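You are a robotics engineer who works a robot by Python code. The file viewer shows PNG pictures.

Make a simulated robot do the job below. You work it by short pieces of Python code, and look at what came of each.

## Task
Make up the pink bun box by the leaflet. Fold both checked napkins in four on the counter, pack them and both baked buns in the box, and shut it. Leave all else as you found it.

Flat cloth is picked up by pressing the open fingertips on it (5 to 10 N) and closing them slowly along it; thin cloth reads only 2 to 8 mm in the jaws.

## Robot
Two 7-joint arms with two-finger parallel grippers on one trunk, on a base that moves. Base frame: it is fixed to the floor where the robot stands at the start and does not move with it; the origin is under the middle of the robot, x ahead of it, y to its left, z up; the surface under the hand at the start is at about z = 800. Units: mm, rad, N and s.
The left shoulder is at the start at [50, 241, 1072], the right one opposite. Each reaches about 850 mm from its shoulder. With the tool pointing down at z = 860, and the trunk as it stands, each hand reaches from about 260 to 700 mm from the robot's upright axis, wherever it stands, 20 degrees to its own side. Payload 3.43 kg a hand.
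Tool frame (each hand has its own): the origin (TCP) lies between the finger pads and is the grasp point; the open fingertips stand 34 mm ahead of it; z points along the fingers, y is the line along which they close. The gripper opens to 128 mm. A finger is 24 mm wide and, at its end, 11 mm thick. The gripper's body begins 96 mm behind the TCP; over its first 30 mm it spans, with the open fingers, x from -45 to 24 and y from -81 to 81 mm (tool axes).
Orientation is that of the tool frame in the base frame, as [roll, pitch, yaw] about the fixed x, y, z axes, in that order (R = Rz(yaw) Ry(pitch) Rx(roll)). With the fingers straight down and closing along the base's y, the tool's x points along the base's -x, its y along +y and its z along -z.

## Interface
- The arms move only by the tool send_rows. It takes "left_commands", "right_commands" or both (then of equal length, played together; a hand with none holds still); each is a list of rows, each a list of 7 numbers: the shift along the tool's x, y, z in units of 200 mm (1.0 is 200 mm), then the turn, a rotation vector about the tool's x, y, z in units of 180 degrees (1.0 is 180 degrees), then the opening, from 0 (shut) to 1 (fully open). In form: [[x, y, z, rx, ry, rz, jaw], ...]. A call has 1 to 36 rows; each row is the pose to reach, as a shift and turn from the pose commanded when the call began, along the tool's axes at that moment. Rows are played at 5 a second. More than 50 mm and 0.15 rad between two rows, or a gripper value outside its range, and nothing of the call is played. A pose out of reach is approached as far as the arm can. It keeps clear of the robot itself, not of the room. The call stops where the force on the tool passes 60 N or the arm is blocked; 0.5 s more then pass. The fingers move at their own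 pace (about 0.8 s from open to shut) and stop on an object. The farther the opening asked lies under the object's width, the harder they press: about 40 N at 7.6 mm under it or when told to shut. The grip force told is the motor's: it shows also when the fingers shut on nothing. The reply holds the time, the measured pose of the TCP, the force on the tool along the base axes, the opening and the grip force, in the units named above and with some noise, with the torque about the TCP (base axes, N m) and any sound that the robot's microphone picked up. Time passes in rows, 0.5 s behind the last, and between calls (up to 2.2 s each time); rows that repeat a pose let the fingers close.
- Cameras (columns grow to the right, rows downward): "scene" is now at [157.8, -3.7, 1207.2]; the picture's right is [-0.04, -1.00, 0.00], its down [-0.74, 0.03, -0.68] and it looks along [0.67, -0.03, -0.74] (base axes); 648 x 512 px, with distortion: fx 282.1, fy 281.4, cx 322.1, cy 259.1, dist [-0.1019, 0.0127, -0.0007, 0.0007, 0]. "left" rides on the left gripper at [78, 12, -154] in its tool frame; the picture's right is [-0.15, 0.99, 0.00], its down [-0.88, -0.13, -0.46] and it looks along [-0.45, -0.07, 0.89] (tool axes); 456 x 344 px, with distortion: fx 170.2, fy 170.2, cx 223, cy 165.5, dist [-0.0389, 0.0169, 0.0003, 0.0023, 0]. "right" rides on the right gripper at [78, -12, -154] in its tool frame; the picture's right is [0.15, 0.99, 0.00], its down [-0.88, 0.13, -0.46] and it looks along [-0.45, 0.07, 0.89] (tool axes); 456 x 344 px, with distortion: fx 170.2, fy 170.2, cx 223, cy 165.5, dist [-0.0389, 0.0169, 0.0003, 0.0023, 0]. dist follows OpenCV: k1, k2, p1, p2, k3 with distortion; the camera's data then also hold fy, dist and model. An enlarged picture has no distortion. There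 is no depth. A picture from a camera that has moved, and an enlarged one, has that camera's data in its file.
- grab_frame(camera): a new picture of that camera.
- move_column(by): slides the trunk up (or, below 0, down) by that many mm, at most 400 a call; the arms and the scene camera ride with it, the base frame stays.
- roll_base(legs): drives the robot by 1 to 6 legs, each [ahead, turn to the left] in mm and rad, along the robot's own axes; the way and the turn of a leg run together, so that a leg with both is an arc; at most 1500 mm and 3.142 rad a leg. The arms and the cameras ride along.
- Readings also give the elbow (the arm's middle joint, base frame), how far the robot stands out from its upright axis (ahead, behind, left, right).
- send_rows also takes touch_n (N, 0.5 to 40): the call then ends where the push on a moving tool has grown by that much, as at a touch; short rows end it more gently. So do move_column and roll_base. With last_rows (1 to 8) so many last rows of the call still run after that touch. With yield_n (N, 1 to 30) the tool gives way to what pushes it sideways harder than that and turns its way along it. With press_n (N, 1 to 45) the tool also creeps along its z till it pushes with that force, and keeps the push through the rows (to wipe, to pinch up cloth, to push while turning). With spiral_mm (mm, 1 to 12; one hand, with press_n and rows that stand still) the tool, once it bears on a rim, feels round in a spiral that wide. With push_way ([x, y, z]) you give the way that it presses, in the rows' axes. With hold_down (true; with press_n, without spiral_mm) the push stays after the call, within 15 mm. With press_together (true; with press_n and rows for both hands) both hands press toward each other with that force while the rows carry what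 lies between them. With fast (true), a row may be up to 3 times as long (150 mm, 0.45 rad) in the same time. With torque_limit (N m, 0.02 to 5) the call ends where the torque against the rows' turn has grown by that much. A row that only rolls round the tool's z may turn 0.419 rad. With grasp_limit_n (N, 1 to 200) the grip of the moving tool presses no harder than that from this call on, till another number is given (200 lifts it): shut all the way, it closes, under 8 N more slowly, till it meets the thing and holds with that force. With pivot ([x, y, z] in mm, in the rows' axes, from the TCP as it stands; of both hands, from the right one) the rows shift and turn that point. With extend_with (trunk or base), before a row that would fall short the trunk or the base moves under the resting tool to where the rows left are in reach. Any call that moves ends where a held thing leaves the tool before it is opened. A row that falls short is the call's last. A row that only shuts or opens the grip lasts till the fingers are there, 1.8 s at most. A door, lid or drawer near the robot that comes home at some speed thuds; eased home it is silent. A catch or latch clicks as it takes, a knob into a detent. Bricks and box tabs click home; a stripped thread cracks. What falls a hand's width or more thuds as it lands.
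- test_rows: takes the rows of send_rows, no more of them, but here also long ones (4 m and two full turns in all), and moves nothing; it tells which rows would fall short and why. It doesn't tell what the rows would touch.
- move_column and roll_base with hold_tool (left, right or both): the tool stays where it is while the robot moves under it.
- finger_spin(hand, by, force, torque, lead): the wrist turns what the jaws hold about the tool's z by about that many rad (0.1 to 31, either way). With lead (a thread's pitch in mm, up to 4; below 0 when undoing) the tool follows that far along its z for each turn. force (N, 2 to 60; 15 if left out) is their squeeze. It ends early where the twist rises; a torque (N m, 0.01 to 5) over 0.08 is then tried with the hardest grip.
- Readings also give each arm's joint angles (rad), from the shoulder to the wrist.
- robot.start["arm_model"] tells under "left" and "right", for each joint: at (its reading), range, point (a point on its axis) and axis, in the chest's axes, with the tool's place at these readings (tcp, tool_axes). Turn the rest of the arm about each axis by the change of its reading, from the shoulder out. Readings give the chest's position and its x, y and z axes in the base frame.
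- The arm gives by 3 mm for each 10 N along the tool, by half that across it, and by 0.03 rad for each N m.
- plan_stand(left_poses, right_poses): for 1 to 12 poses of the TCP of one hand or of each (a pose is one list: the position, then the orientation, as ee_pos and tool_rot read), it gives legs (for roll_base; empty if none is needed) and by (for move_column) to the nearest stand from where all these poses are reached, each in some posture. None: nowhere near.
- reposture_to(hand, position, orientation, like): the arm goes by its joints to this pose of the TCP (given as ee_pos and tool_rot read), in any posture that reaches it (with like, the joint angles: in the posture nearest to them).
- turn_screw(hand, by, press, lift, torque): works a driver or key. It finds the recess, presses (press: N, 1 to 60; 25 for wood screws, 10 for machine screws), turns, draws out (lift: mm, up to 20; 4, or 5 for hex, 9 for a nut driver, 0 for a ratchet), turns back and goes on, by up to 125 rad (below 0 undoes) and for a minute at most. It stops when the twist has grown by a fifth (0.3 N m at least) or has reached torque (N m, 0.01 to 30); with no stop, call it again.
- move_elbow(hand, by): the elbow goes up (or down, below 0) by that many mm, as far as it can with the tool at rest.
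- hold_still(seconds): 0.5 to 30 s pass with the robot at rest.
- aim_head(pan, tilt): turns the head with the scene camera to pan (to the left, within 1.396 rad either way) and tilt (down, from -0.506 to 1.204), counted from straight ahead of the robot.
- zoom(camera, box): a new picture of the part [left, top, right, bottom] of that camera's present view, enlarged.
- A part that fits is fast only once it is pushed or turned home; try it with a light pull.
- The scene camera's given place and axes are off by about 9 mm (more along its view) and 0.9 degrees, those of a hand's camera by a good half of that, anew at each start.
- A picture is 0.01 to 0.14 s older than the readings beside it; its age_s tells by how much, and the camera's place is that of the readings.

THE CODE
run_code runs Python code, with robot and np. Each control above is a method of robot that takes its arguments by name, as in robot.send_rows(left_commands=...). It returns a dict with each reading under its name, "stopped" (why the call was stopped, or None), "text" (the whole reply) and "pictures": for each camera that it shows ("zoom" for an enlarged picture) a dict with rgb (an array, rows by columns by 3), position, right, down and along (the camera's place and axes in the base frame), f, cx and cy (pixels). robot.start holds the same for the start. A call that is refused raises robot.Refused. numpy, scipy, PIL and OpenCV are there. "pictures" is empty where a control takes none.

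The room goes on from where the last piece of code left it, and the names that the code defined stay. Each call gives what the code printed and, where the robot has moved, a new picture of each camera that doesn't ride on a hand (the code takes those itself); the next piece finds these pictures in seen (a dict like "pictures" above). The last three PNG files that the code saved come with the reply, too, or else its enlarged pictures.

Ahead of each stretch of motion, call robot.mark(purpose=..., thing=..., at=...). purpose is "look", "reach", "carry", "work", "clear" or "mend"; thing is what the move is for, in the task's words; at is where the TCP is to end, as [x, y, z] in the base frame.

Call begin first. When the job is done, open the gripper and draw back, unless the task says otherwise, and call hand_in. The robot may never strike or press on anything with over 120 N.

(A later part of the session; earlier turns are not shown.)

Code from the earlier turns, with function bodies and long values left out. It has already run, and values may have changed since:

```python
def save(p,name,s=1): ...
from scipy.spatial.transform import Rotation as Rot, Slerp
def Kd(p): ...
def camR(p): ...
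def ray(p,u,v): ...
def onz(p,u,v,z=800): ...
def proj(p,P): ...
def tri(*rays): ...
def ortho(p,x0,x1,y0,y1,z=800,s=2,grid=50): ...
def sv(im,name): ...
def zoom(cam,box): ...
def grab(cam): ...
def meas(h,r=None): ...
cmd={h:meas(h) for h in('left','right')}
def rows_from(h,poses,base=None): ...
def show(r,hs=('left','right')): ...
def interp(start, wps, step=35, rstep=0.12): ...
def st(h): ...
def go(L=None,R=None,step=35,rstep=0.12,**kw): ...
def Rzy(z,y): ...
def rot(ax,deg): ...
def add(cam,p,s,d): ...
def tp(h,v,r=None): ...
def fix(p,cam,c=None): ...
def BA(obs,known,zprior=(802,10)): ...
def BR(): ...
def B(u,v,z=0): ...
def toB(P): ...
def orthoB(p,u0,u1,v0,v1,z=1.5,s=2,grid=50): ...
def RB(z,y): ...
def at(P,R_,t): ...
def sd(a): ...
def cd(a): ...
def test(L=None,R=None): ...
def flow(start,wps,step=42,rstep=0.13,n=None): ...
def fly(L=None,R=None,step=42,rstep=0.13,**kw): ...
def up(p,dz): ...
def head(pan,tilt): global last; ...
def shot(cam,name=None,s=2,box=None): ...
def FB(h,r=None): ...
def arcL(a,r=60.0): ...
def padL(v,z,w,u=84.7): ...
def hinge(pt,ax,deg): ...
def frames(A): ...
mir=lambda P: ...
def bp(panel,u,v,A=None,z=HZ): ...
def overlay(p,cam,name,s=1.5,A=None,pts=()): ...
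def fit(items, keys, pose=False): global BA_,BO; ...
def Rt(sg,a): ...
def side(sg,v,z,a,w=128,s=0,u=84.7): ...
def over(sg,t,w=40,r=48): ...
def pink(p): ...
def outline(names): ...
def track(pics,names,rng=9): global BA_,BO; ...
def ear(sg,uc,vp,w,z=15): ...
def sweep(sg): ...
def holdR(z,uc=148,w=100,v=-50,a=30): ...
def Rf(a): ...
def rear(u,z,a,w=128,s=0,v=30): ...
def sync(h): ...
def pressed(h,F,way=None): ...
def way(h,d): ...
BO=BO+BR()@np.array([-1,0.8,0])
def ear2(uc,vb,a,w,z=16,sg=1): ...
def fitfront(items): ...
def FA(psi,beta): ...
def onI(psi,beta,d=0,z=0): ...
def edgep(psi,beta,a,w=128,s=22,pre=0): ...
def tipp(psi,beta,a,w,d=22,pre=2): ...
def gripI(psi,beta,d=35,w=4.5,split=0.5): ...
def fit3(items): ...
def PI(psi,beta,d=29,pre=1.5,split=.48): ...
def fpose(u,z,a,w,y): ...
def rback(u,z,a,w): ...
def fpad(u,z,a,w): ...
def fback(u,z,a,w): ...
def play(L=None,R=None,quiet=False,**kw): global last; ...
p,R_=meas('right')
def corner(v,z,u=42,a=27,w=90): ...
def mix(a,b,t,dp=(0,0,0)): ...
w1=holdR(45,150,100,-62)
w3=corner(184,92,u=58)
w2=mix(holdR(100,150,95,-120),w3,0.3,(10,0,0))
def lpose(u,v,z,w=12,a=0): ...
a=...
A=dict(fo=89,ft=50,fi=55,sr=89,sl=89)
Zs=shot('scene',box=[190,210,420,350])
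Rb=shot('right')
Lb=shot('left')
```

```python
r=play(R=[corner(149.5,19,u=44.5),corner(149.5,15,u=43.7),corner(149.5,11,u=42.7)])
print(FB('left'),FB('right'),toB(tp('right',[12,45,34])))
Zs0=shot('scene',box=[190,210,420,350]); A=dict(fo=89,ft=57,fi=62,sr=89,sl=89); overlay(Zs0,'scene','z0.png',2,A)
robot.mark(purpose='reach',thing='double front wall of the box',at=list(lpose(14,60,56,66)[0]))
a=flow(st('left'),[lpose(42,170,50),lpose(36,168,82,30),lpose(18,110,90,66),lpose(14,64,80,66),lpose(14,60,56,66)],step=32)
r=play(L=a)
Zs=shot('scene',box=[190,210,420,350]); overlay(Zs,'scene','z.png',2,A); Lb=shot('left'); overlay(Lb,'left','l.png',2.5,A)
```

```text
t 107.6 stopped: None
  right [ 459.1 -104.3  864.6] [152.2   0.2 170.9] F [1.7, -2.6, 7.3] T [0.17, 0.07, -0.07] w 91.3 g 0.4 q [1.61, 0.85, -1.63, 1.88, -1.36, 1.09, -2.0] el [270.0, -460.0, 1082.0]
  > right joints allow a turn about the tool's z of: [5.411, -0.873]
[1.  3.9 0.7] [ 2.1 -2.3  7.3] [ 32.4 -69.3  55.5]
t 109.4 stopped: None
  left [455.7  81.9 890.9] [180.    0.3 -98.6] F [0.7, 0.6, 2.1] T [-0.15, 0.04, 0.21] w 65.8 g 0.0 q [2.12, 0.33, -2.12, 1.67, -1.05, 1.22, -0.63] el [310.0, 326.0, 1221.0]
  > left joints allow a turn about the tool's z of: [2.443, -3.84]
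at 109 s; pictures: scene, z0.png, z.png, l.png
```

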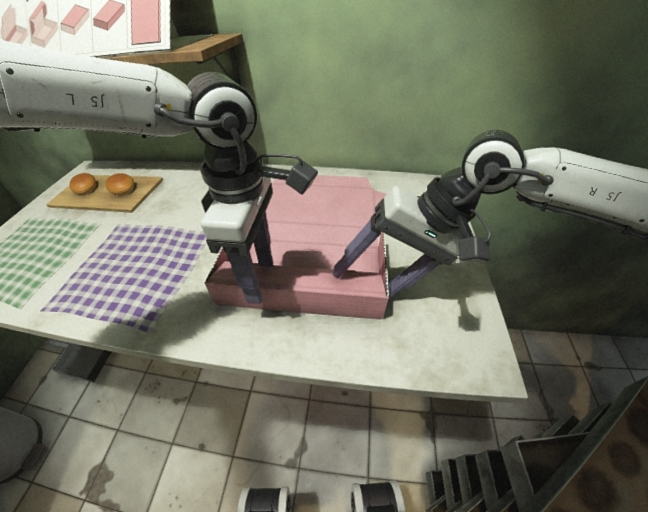

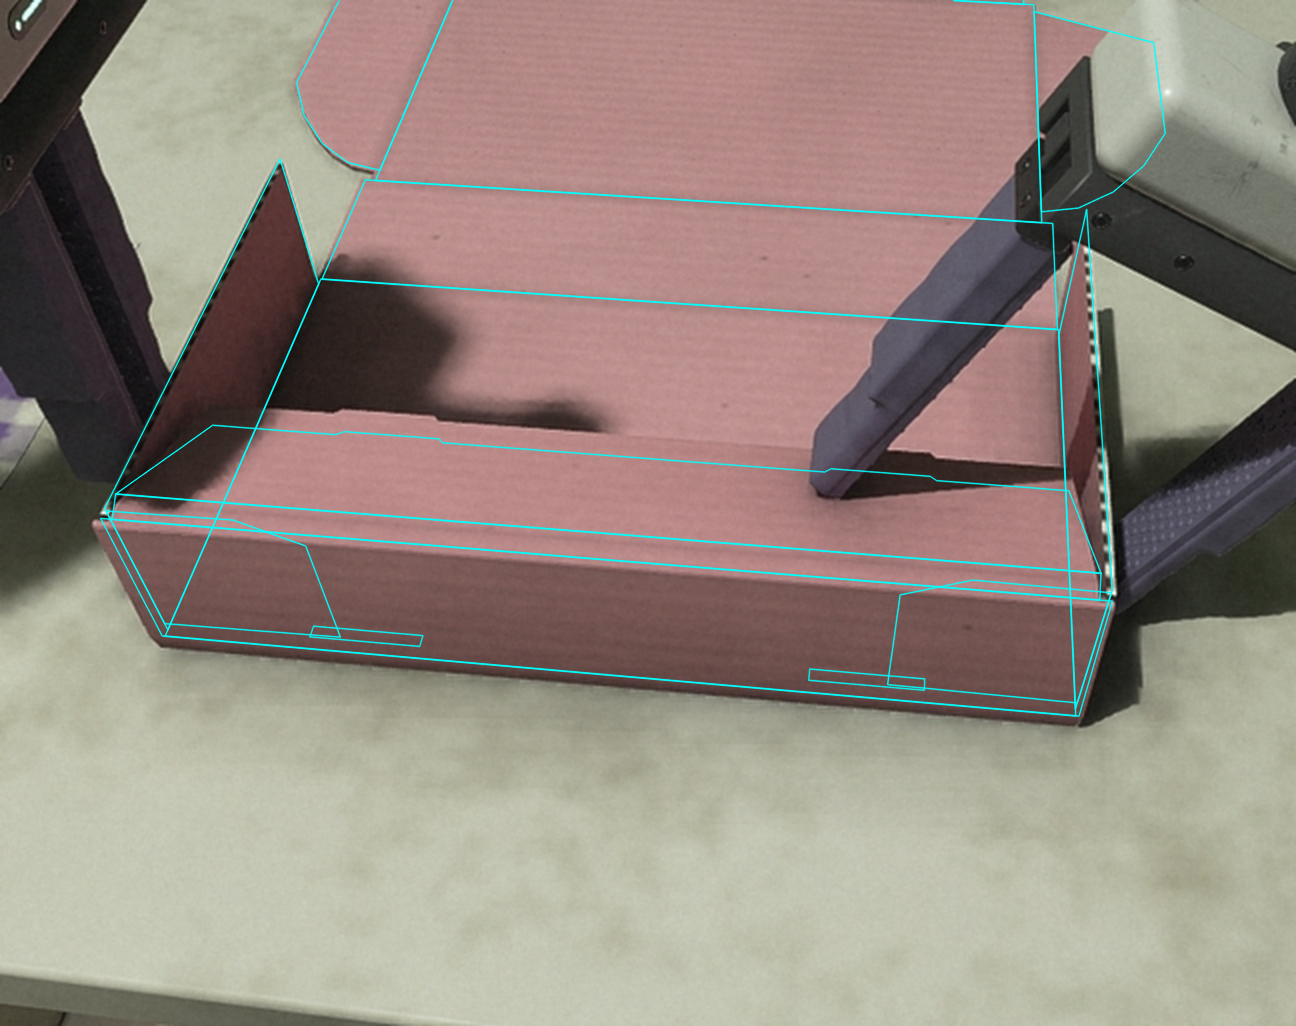

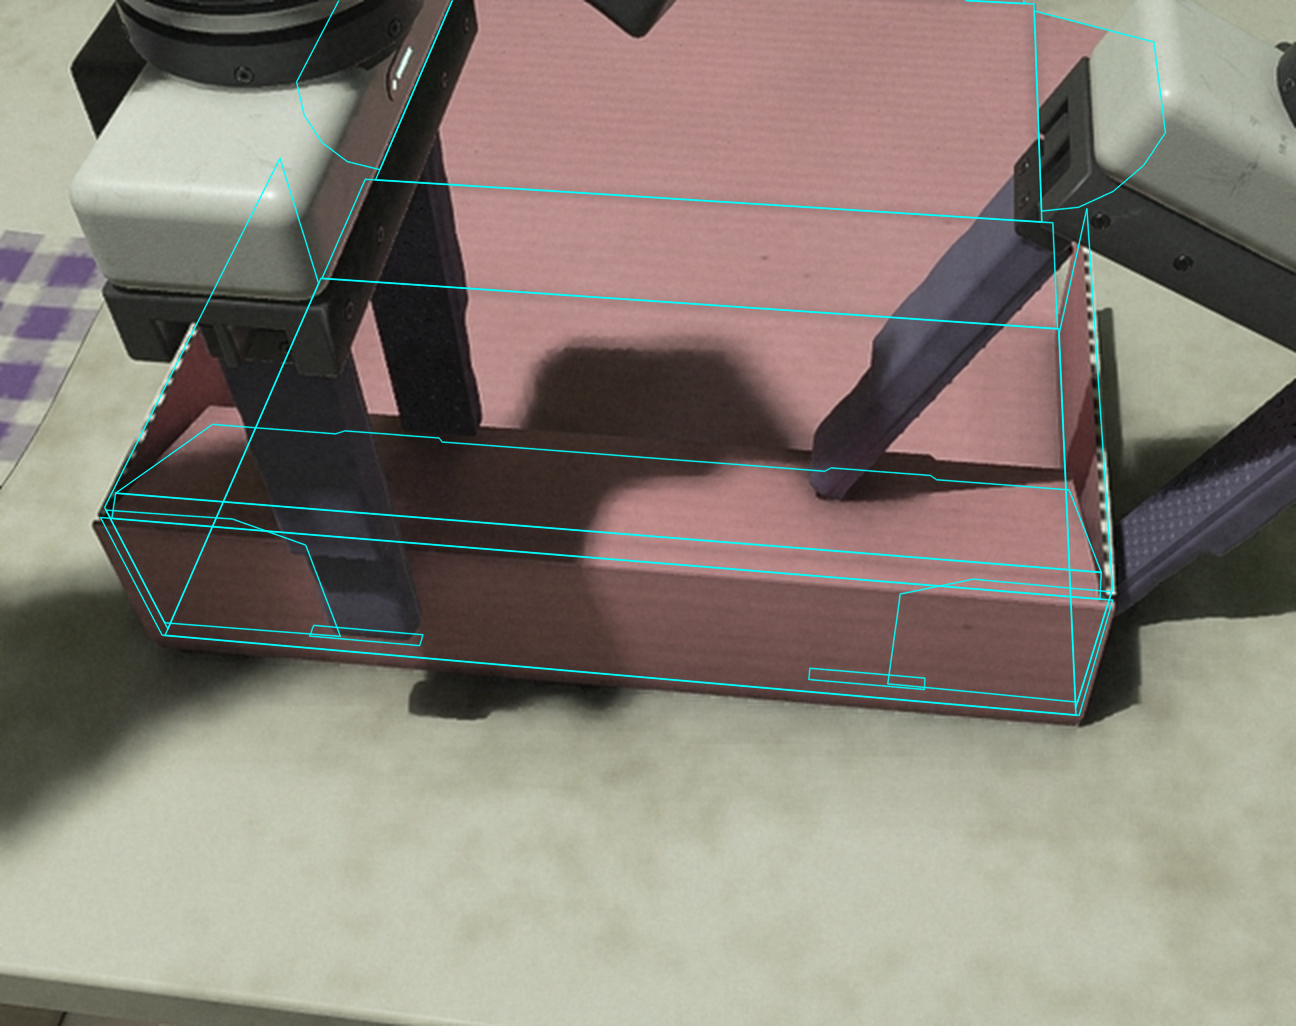

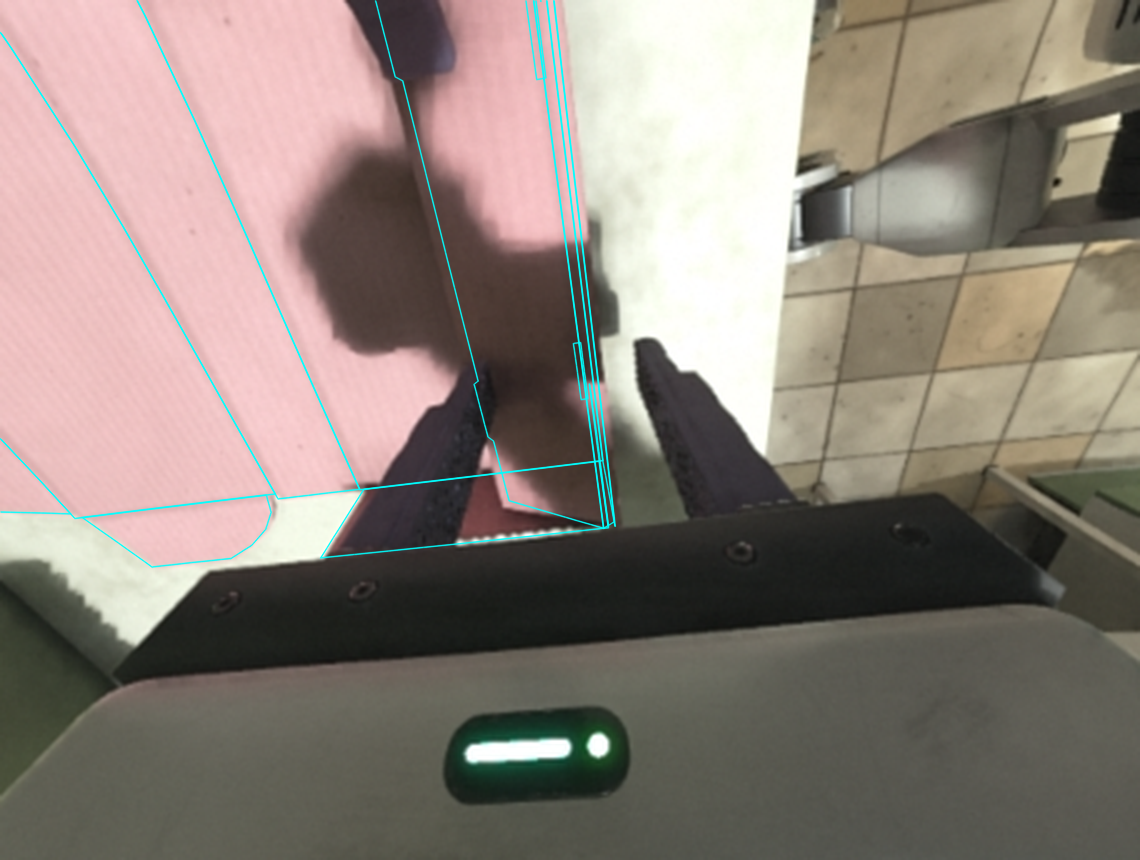

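```python
def pinch(far,z,rearu=-5.5,v=60): return lpose((far+rearu)/2,v,z,far-rearu)
robot.mark(purpose='work',thing='press the inner wall out against the ears',at=list(pinch(20,22)[0]))
r=play(L=[pinch(47,52,-10),pinch(46,46,-6),pinch(42,39),pinch(37,33),pinch(31,28),pinch(25,24),pinch(20,22)])
print(FB('left'),FB('right'),toB(tp('left',[0,0,34])))
A=dict(fo=89,ft=78,fi=85,sr=89,sl=89)
Zs=shot('scene',box=[190,210,420,350]); overlay(Zs,'scene','z.png',2,A); Lb=shot('left','l.png',2.5); Rb=shot('right','r.png',2.5)
```

```text
[ left off by [ 0.8 -1.3  4.5] 0.009 rad]
t 111.3 stopped: None
  left [451.2  82.7 860.5] [-179.6   -0.3  -98.5] F [3.4, -0.1, 7.3] T [-0.25, 0.1, 0.15] w 25.7 g 2.3 q [2.08, 0.34, -2.15, 1.71, -1.11, 1.15, -0.59] el [316.0, 328.0, 1209.0]
  > left joints allow a turn about the tool's z of: [2.443, -3.84]
[3.4 0.4 7.3] [ 1.5 -0.4  1.1] [ 8.2 58.5 26.5]
at 111 s; pictures: scene, z.png, l.png, r.png
```

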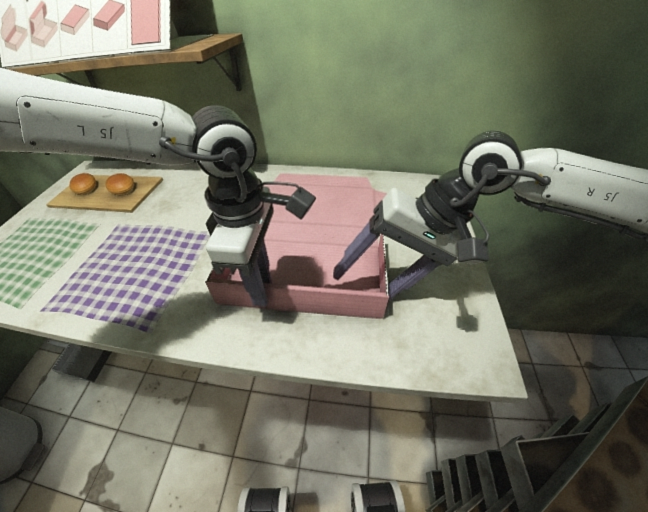

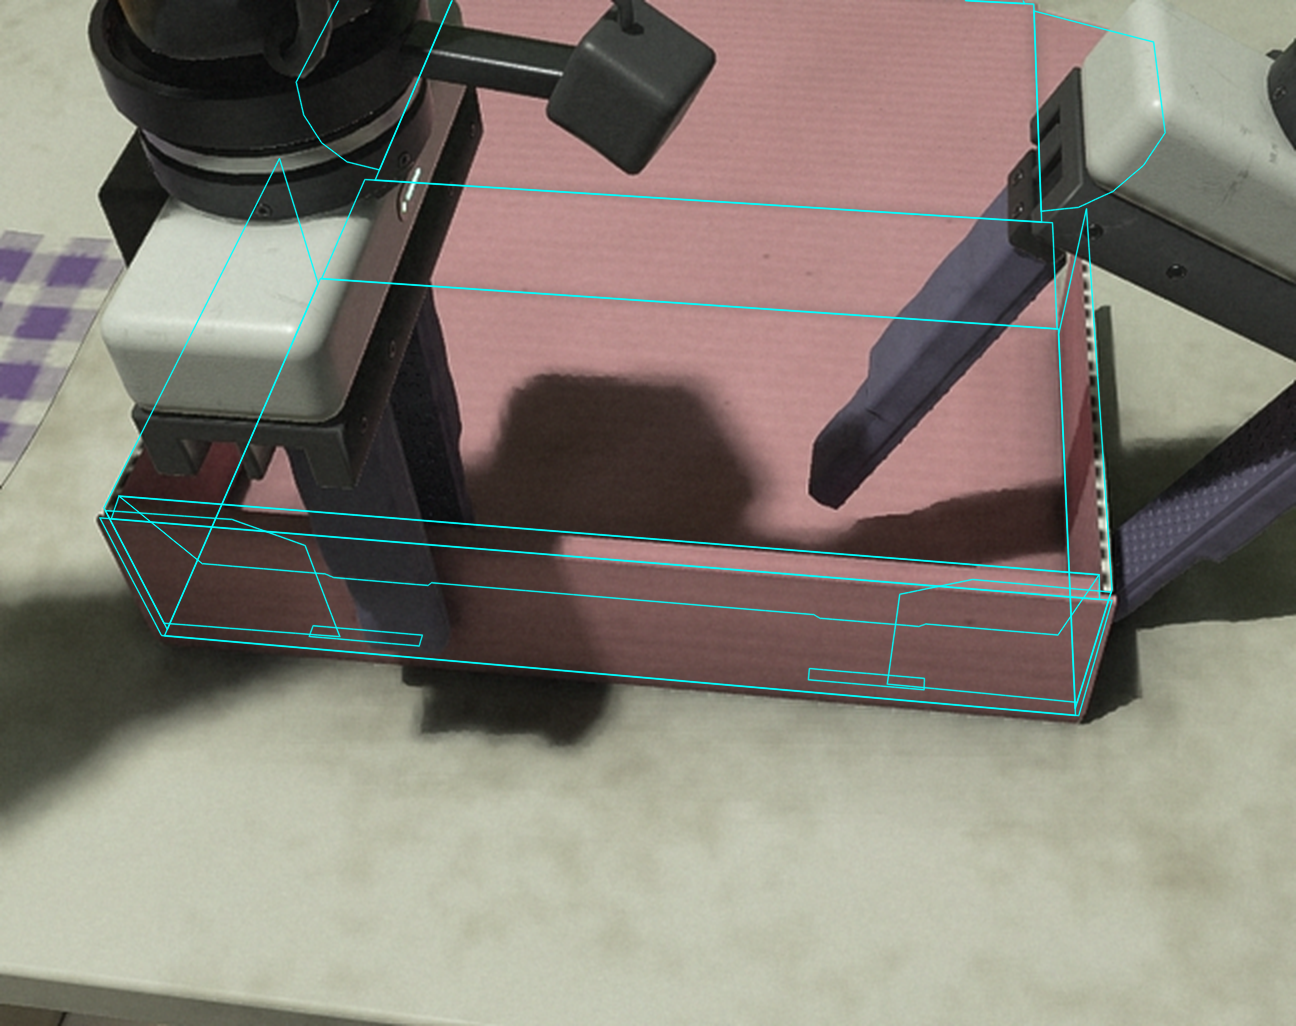

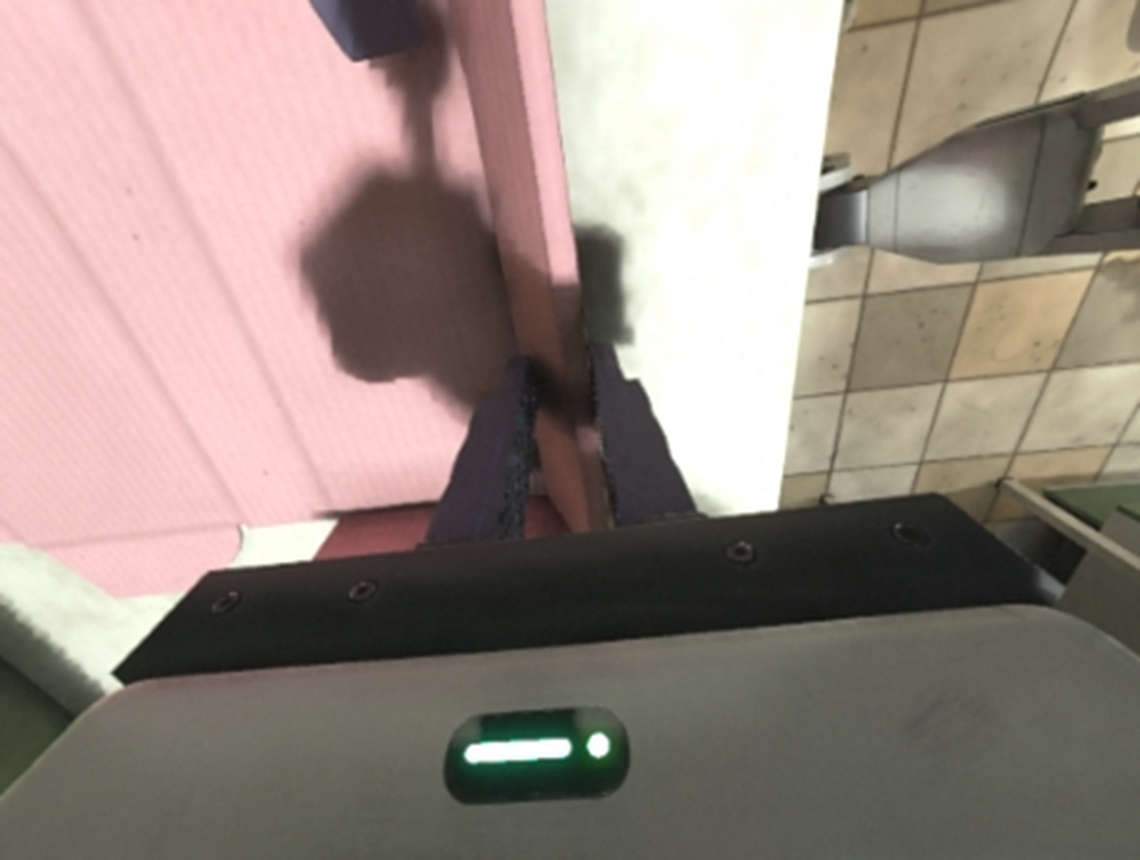

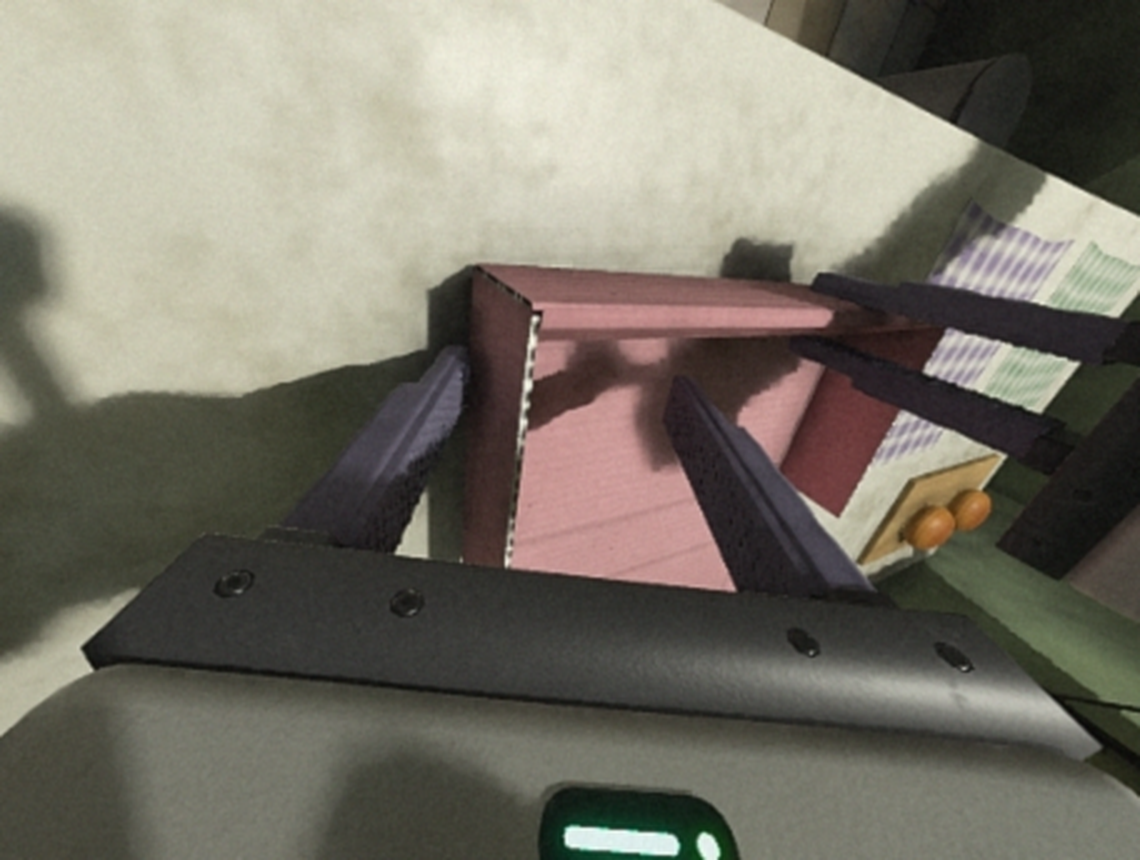

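```python
r=play(L=[pinch(15,25.5,-4.5),pinch(10,25.5,-4.5),pinch(6.5,25.5,-4.5),lpose(1,60,25.5,5),lpose(1,60,25,5)],grasp_limit_n=30)
print(FB('left'),FB('right'),toB(tp('left',[0,0,34])))
A=dict(fo=90,ft=90,fi=90,sr=90,sl=90)
Zs=shot('scene',box=[190,210,420,350]); overlay(Zs,'scene','z.png',2,A); Lb=shot('left','l.png',2.5); Rb=shot('right','r.png',2.5,[170,90,350,200])
```

```text
t 112.8 stopped: None
  left [443.5  84.6 860.8] [-179.     0.   -98.5] F [1.3, 2.5, 3.8] T [-0.46, -0.5, 0.01] w 20.7 g 26.9 q [2.1, 0.35, -2.15, 1.76, -1.13, 1.13, -0.55] el [313.0, 331.0, 1213.0]
  > left joints allow a turn about the tool's z of: [2.443, -3.84]
[0.9 2.7 3.8] [ 1.2 -0.4  0.8] [ 0.7 59.4 26.8]
at 113 s; pictures: scene, z.png, l.png, r.png
```

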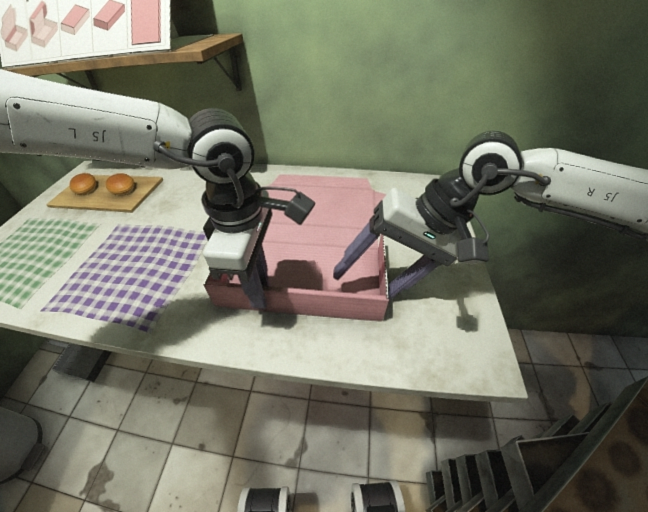

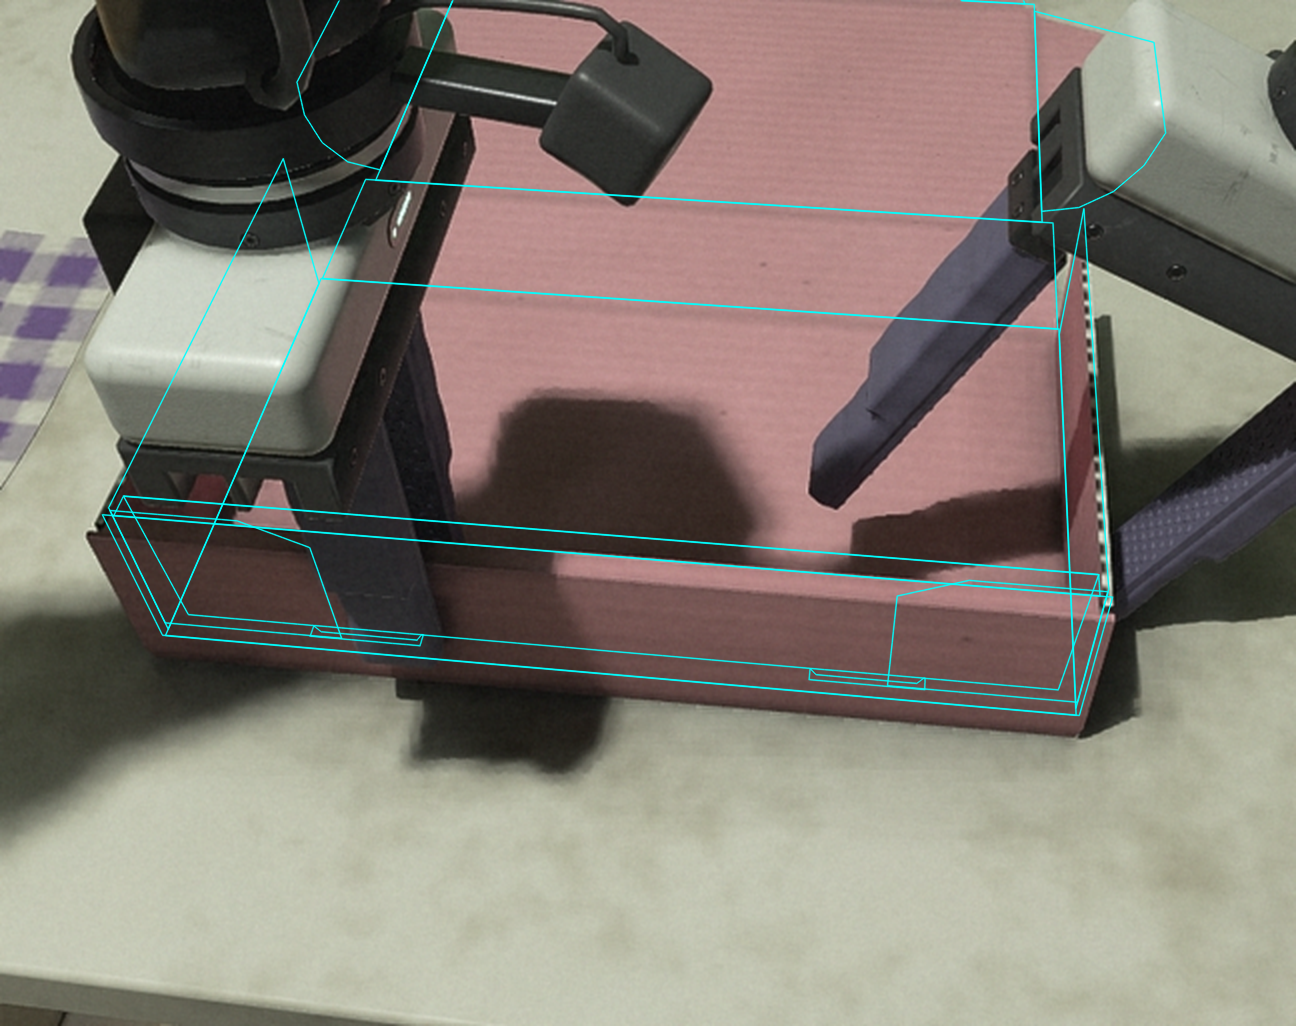

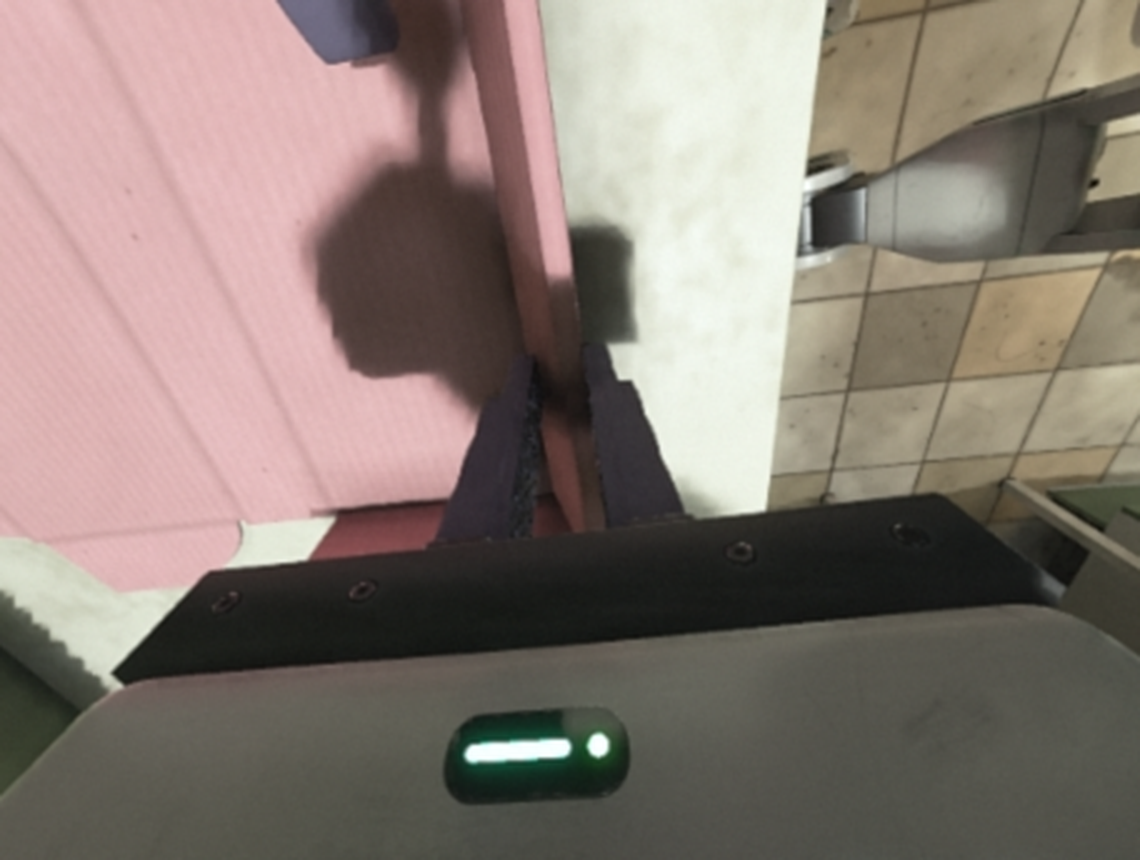

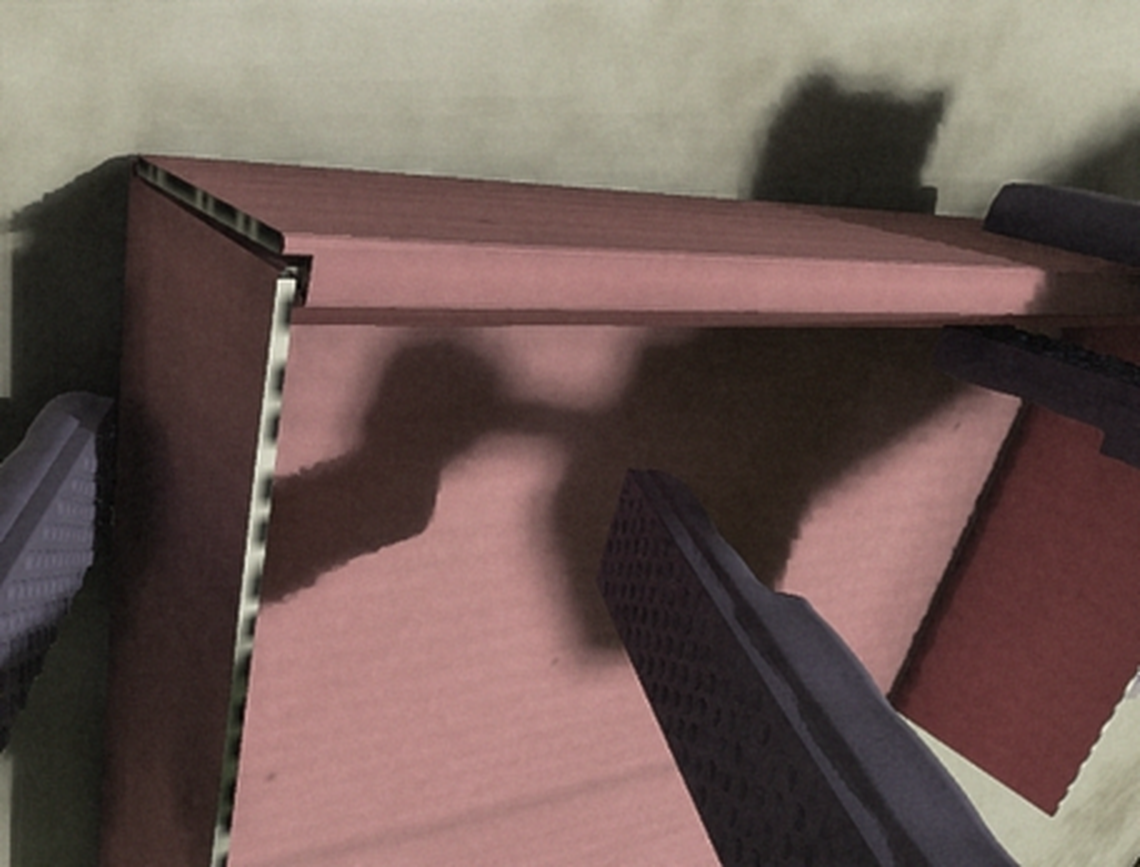

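```python
BO=BO+BR()@np.array([-5.0,0,0])
def rock(a,off,w=5,z=26):
    R_=rot([0,-1,0],a); q=np.array([-2,60,2.])+R_@np.array([off,0,z-2]); return lpose(q[0],60,q[2],w,a)
print(toB(tp('left',[0,0,34])))
r=play(L=[rock(3,7.5),rock(6,6),rock(9,4.5),rock(9,3.5)])
print(FB('left'),FB('right'),toB(tp('left',[0,0,34])))
Rb=shot('right','r.png',2.5,[170,90,350,200]); Lb=shot('left','l.png',2.5)
```

```text
[ 5.7 59.4 26.8]
t 113.8 stopped: None
  left [430.6  86.8 861.3] [-171.2   -0.1  -98.6] F [2.6, 0.8, 1.2] T [-0.07, 0.27, 0.09] w 20.0 g 24.3 q [2.19, 0.38, -2.21, 1.95, -1.28, 0.99, -0.37] el [297.0, 340.0, 1235.0]
  > left joints allow a turn about the tool's z of: [2.618, -3.665]
[2.4 1.2 1.2] [ 1.4 -0.4  0.6] [-2.8 59.6 27.7]
at 114 s; pictures: scene, r.png, l.png
```

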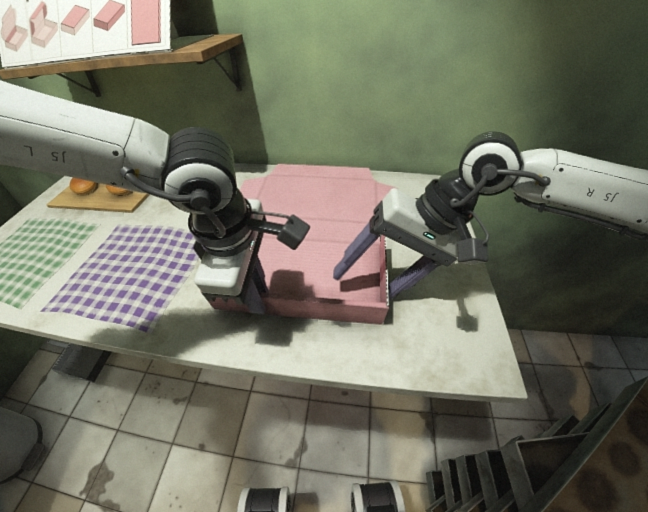

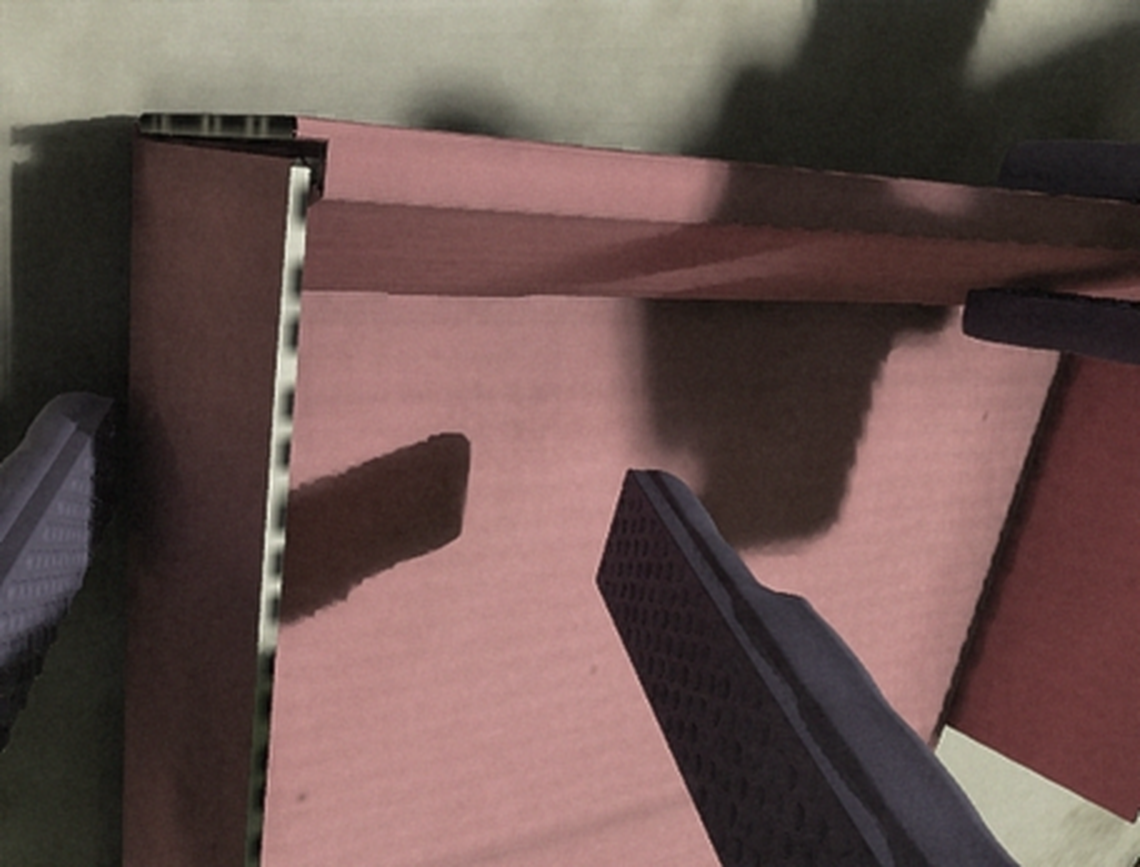

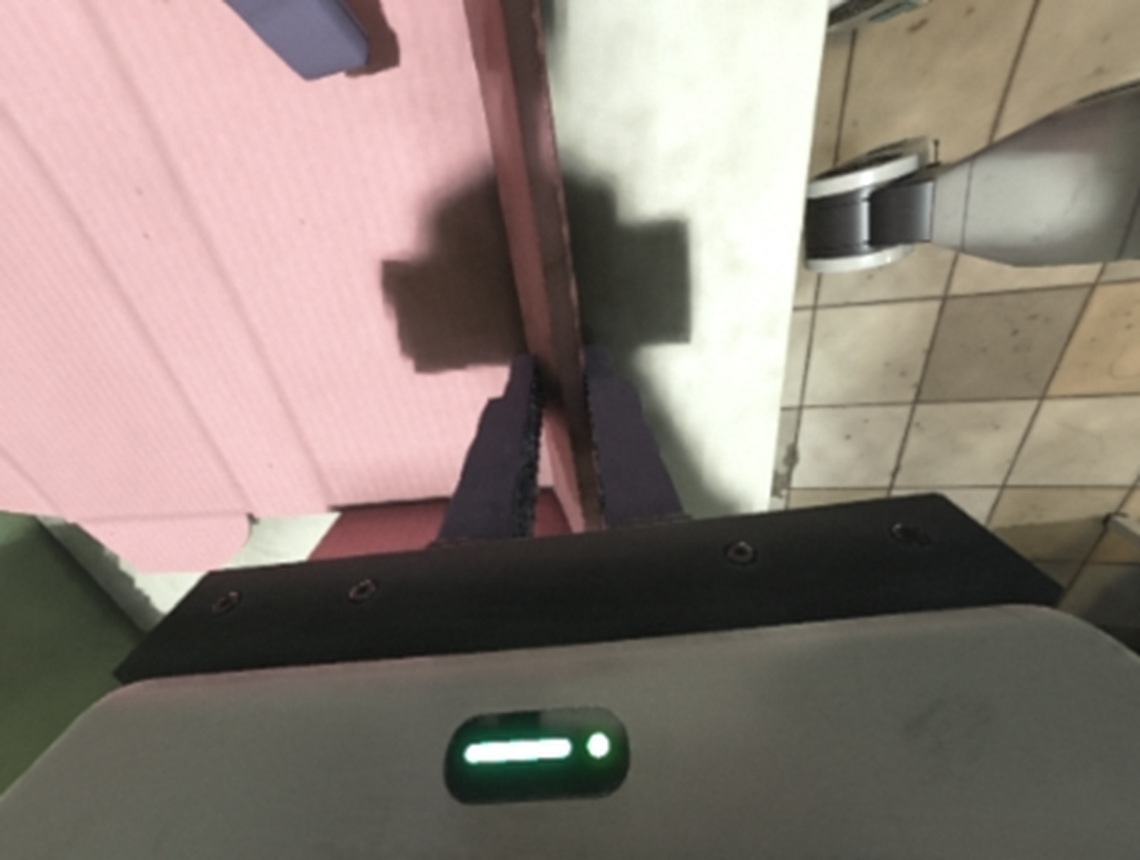

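```python
robot.mark(purpose='mend',thing='double front wall of the box',at=list(pinch(28,7)[0]))
r=play(L=[rock(5,7),rock(1,7.5),rock(0,7.5),pinch(21,26,-5),pinch(24,21,-5),pinch(28,14,-5),pinch(30,8,-5),pinch(30,6,-5)],grasp_limit_n=200)
print(FB('left'),FB('right'),toB(tp('left',[0,0,34])))
Rb=shot('right','r.png',2.5,[170,90,350,200]); Lb=shot('left','l.png',2.5)
Zs=shot('scene',box=[190,210,420,350]); overlay(Zs,'scene','z.png',2,A)
```

```text
t 115.7 stopped: None
  left [449.4  83.7 843. ] [-179.9   -0.1  -98.6] F [-0.5, 0.3, 6.0] T [-0.04, 0.03, 0.19] w 33.4 g 1.5 q [2.05, 0.33, -2.17, 1.72, -1.13, 1.11, -0.58] el [320.0, 326.0, 1203.0]
  > left joints allow a turn about the tool's z of: [2.443, -3.84]
[-0.5  0.2  6. ] [ 1.2  0.6 -0.2] [11.1 59.3  9. ]
at 116 s; pictures: scene, r.png, l.png, z.png
```

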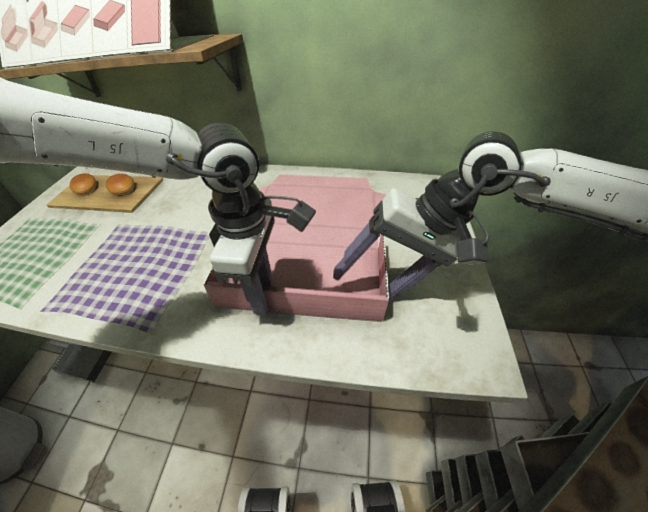

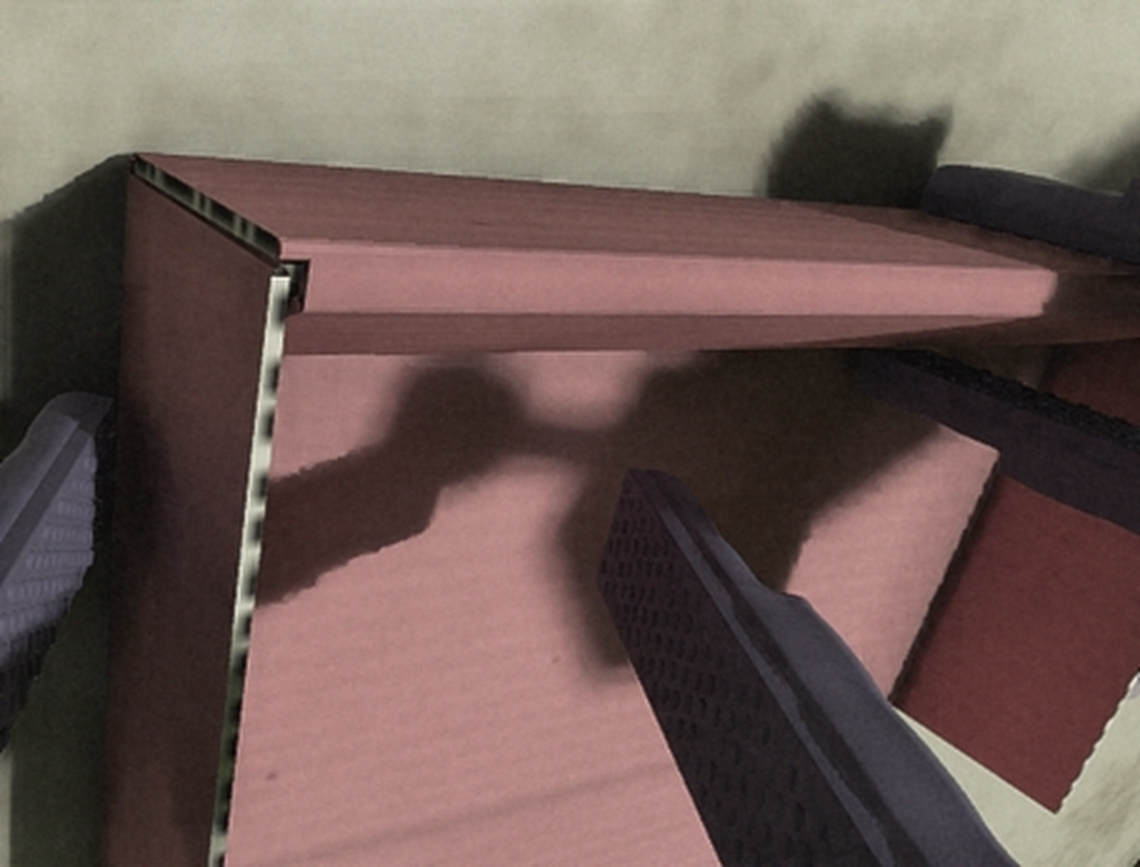

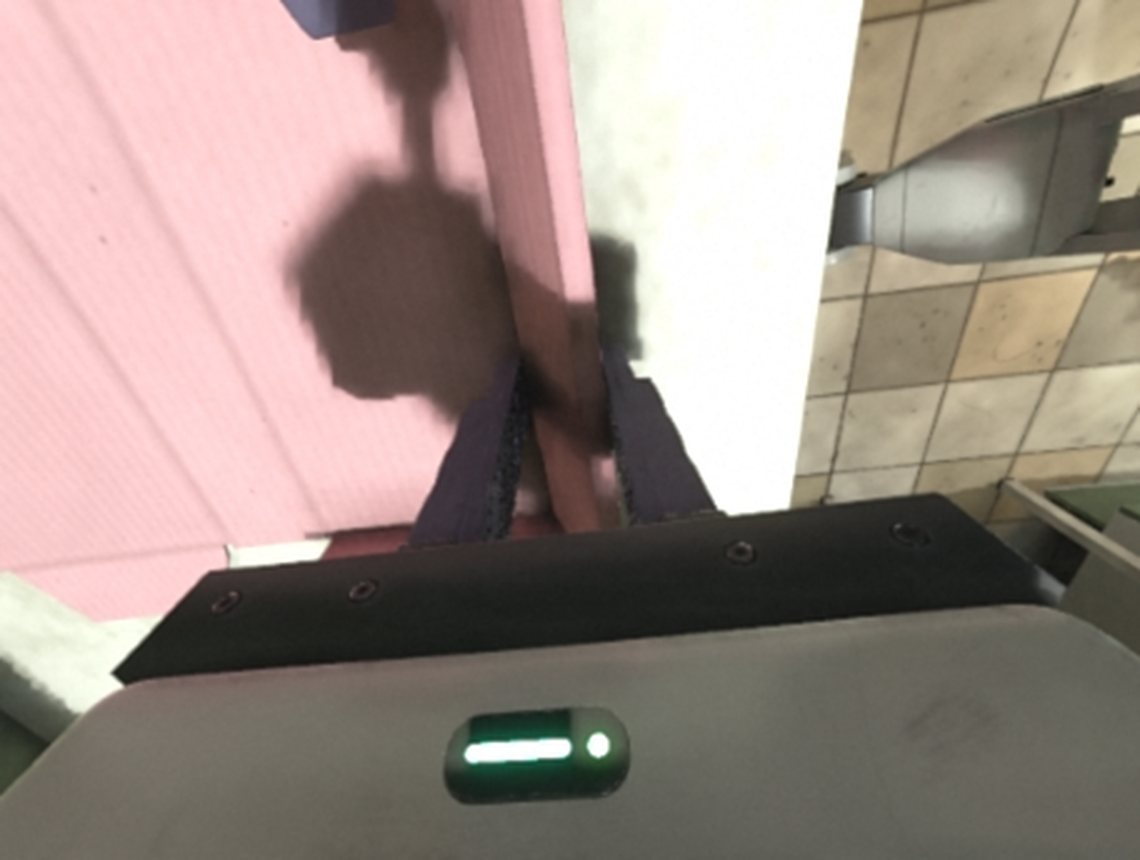

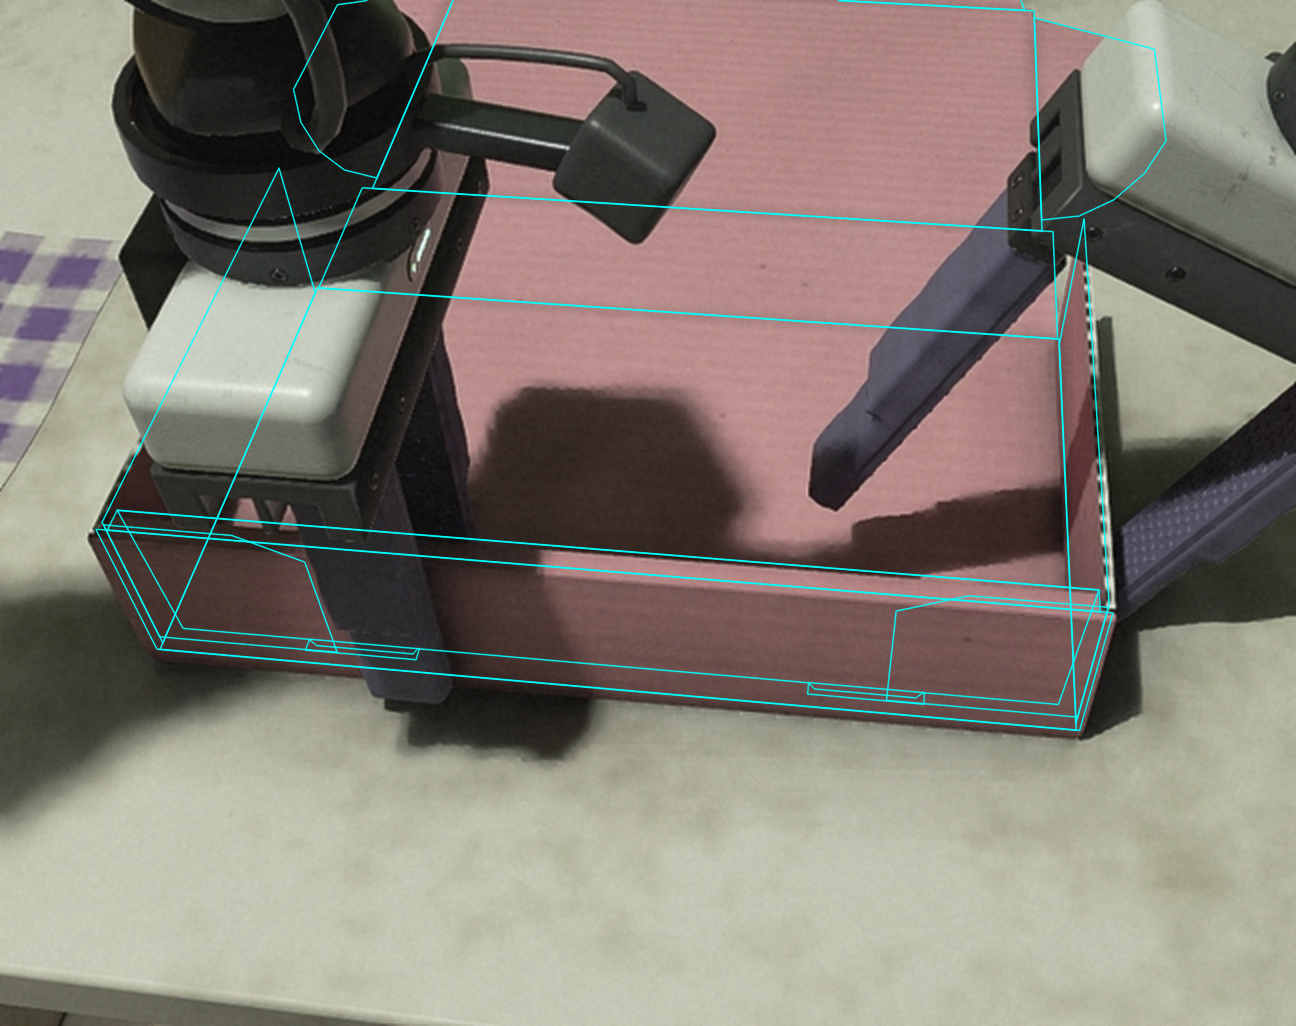

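```python
robot.mark(purpose='work',thing='press the inner wall out against the ears',at=list(pinch(6,8.5)[0]))
r=play(L=[pinch(23,8.5,-4.5),pinch(17,9,-4.5),pinch(11,9,-4.5),pinch(6.5,9,-4.5),lpose(1,60,9,5),lpose(1,60,8.5,5)],grasp_limit_n=35)
print(FB('left'),FB('right'),toB(tp('left',[0,0,34])))
Rb=shot('right','r.png',2.5,[170,90,350,200]); Lb=shot('left','l.png',2.5)
```

```text
t 117.4 stopped: None
  left [438.2  85.3 844.8] [-179.1   -0.1  -98.5] F [-1.7, -0.1, 4.8] T [-0.03, -0.74, -0.02] w 19.4 g 28.4 q [2.08, 0.35, -2.18, 1.78, -1.16, 1.09, -0.53] el [315.0, 331.0, 1209.1]
  > left joints allow a turn about the tool's z of: [2.443, -3.84]
[-1.7 -0.4  4.8] [ 0.5 -0.1  0.4] [ 0.3 59.2 10.8]
at 117 s; pictures: scene, r.png, l.png
```

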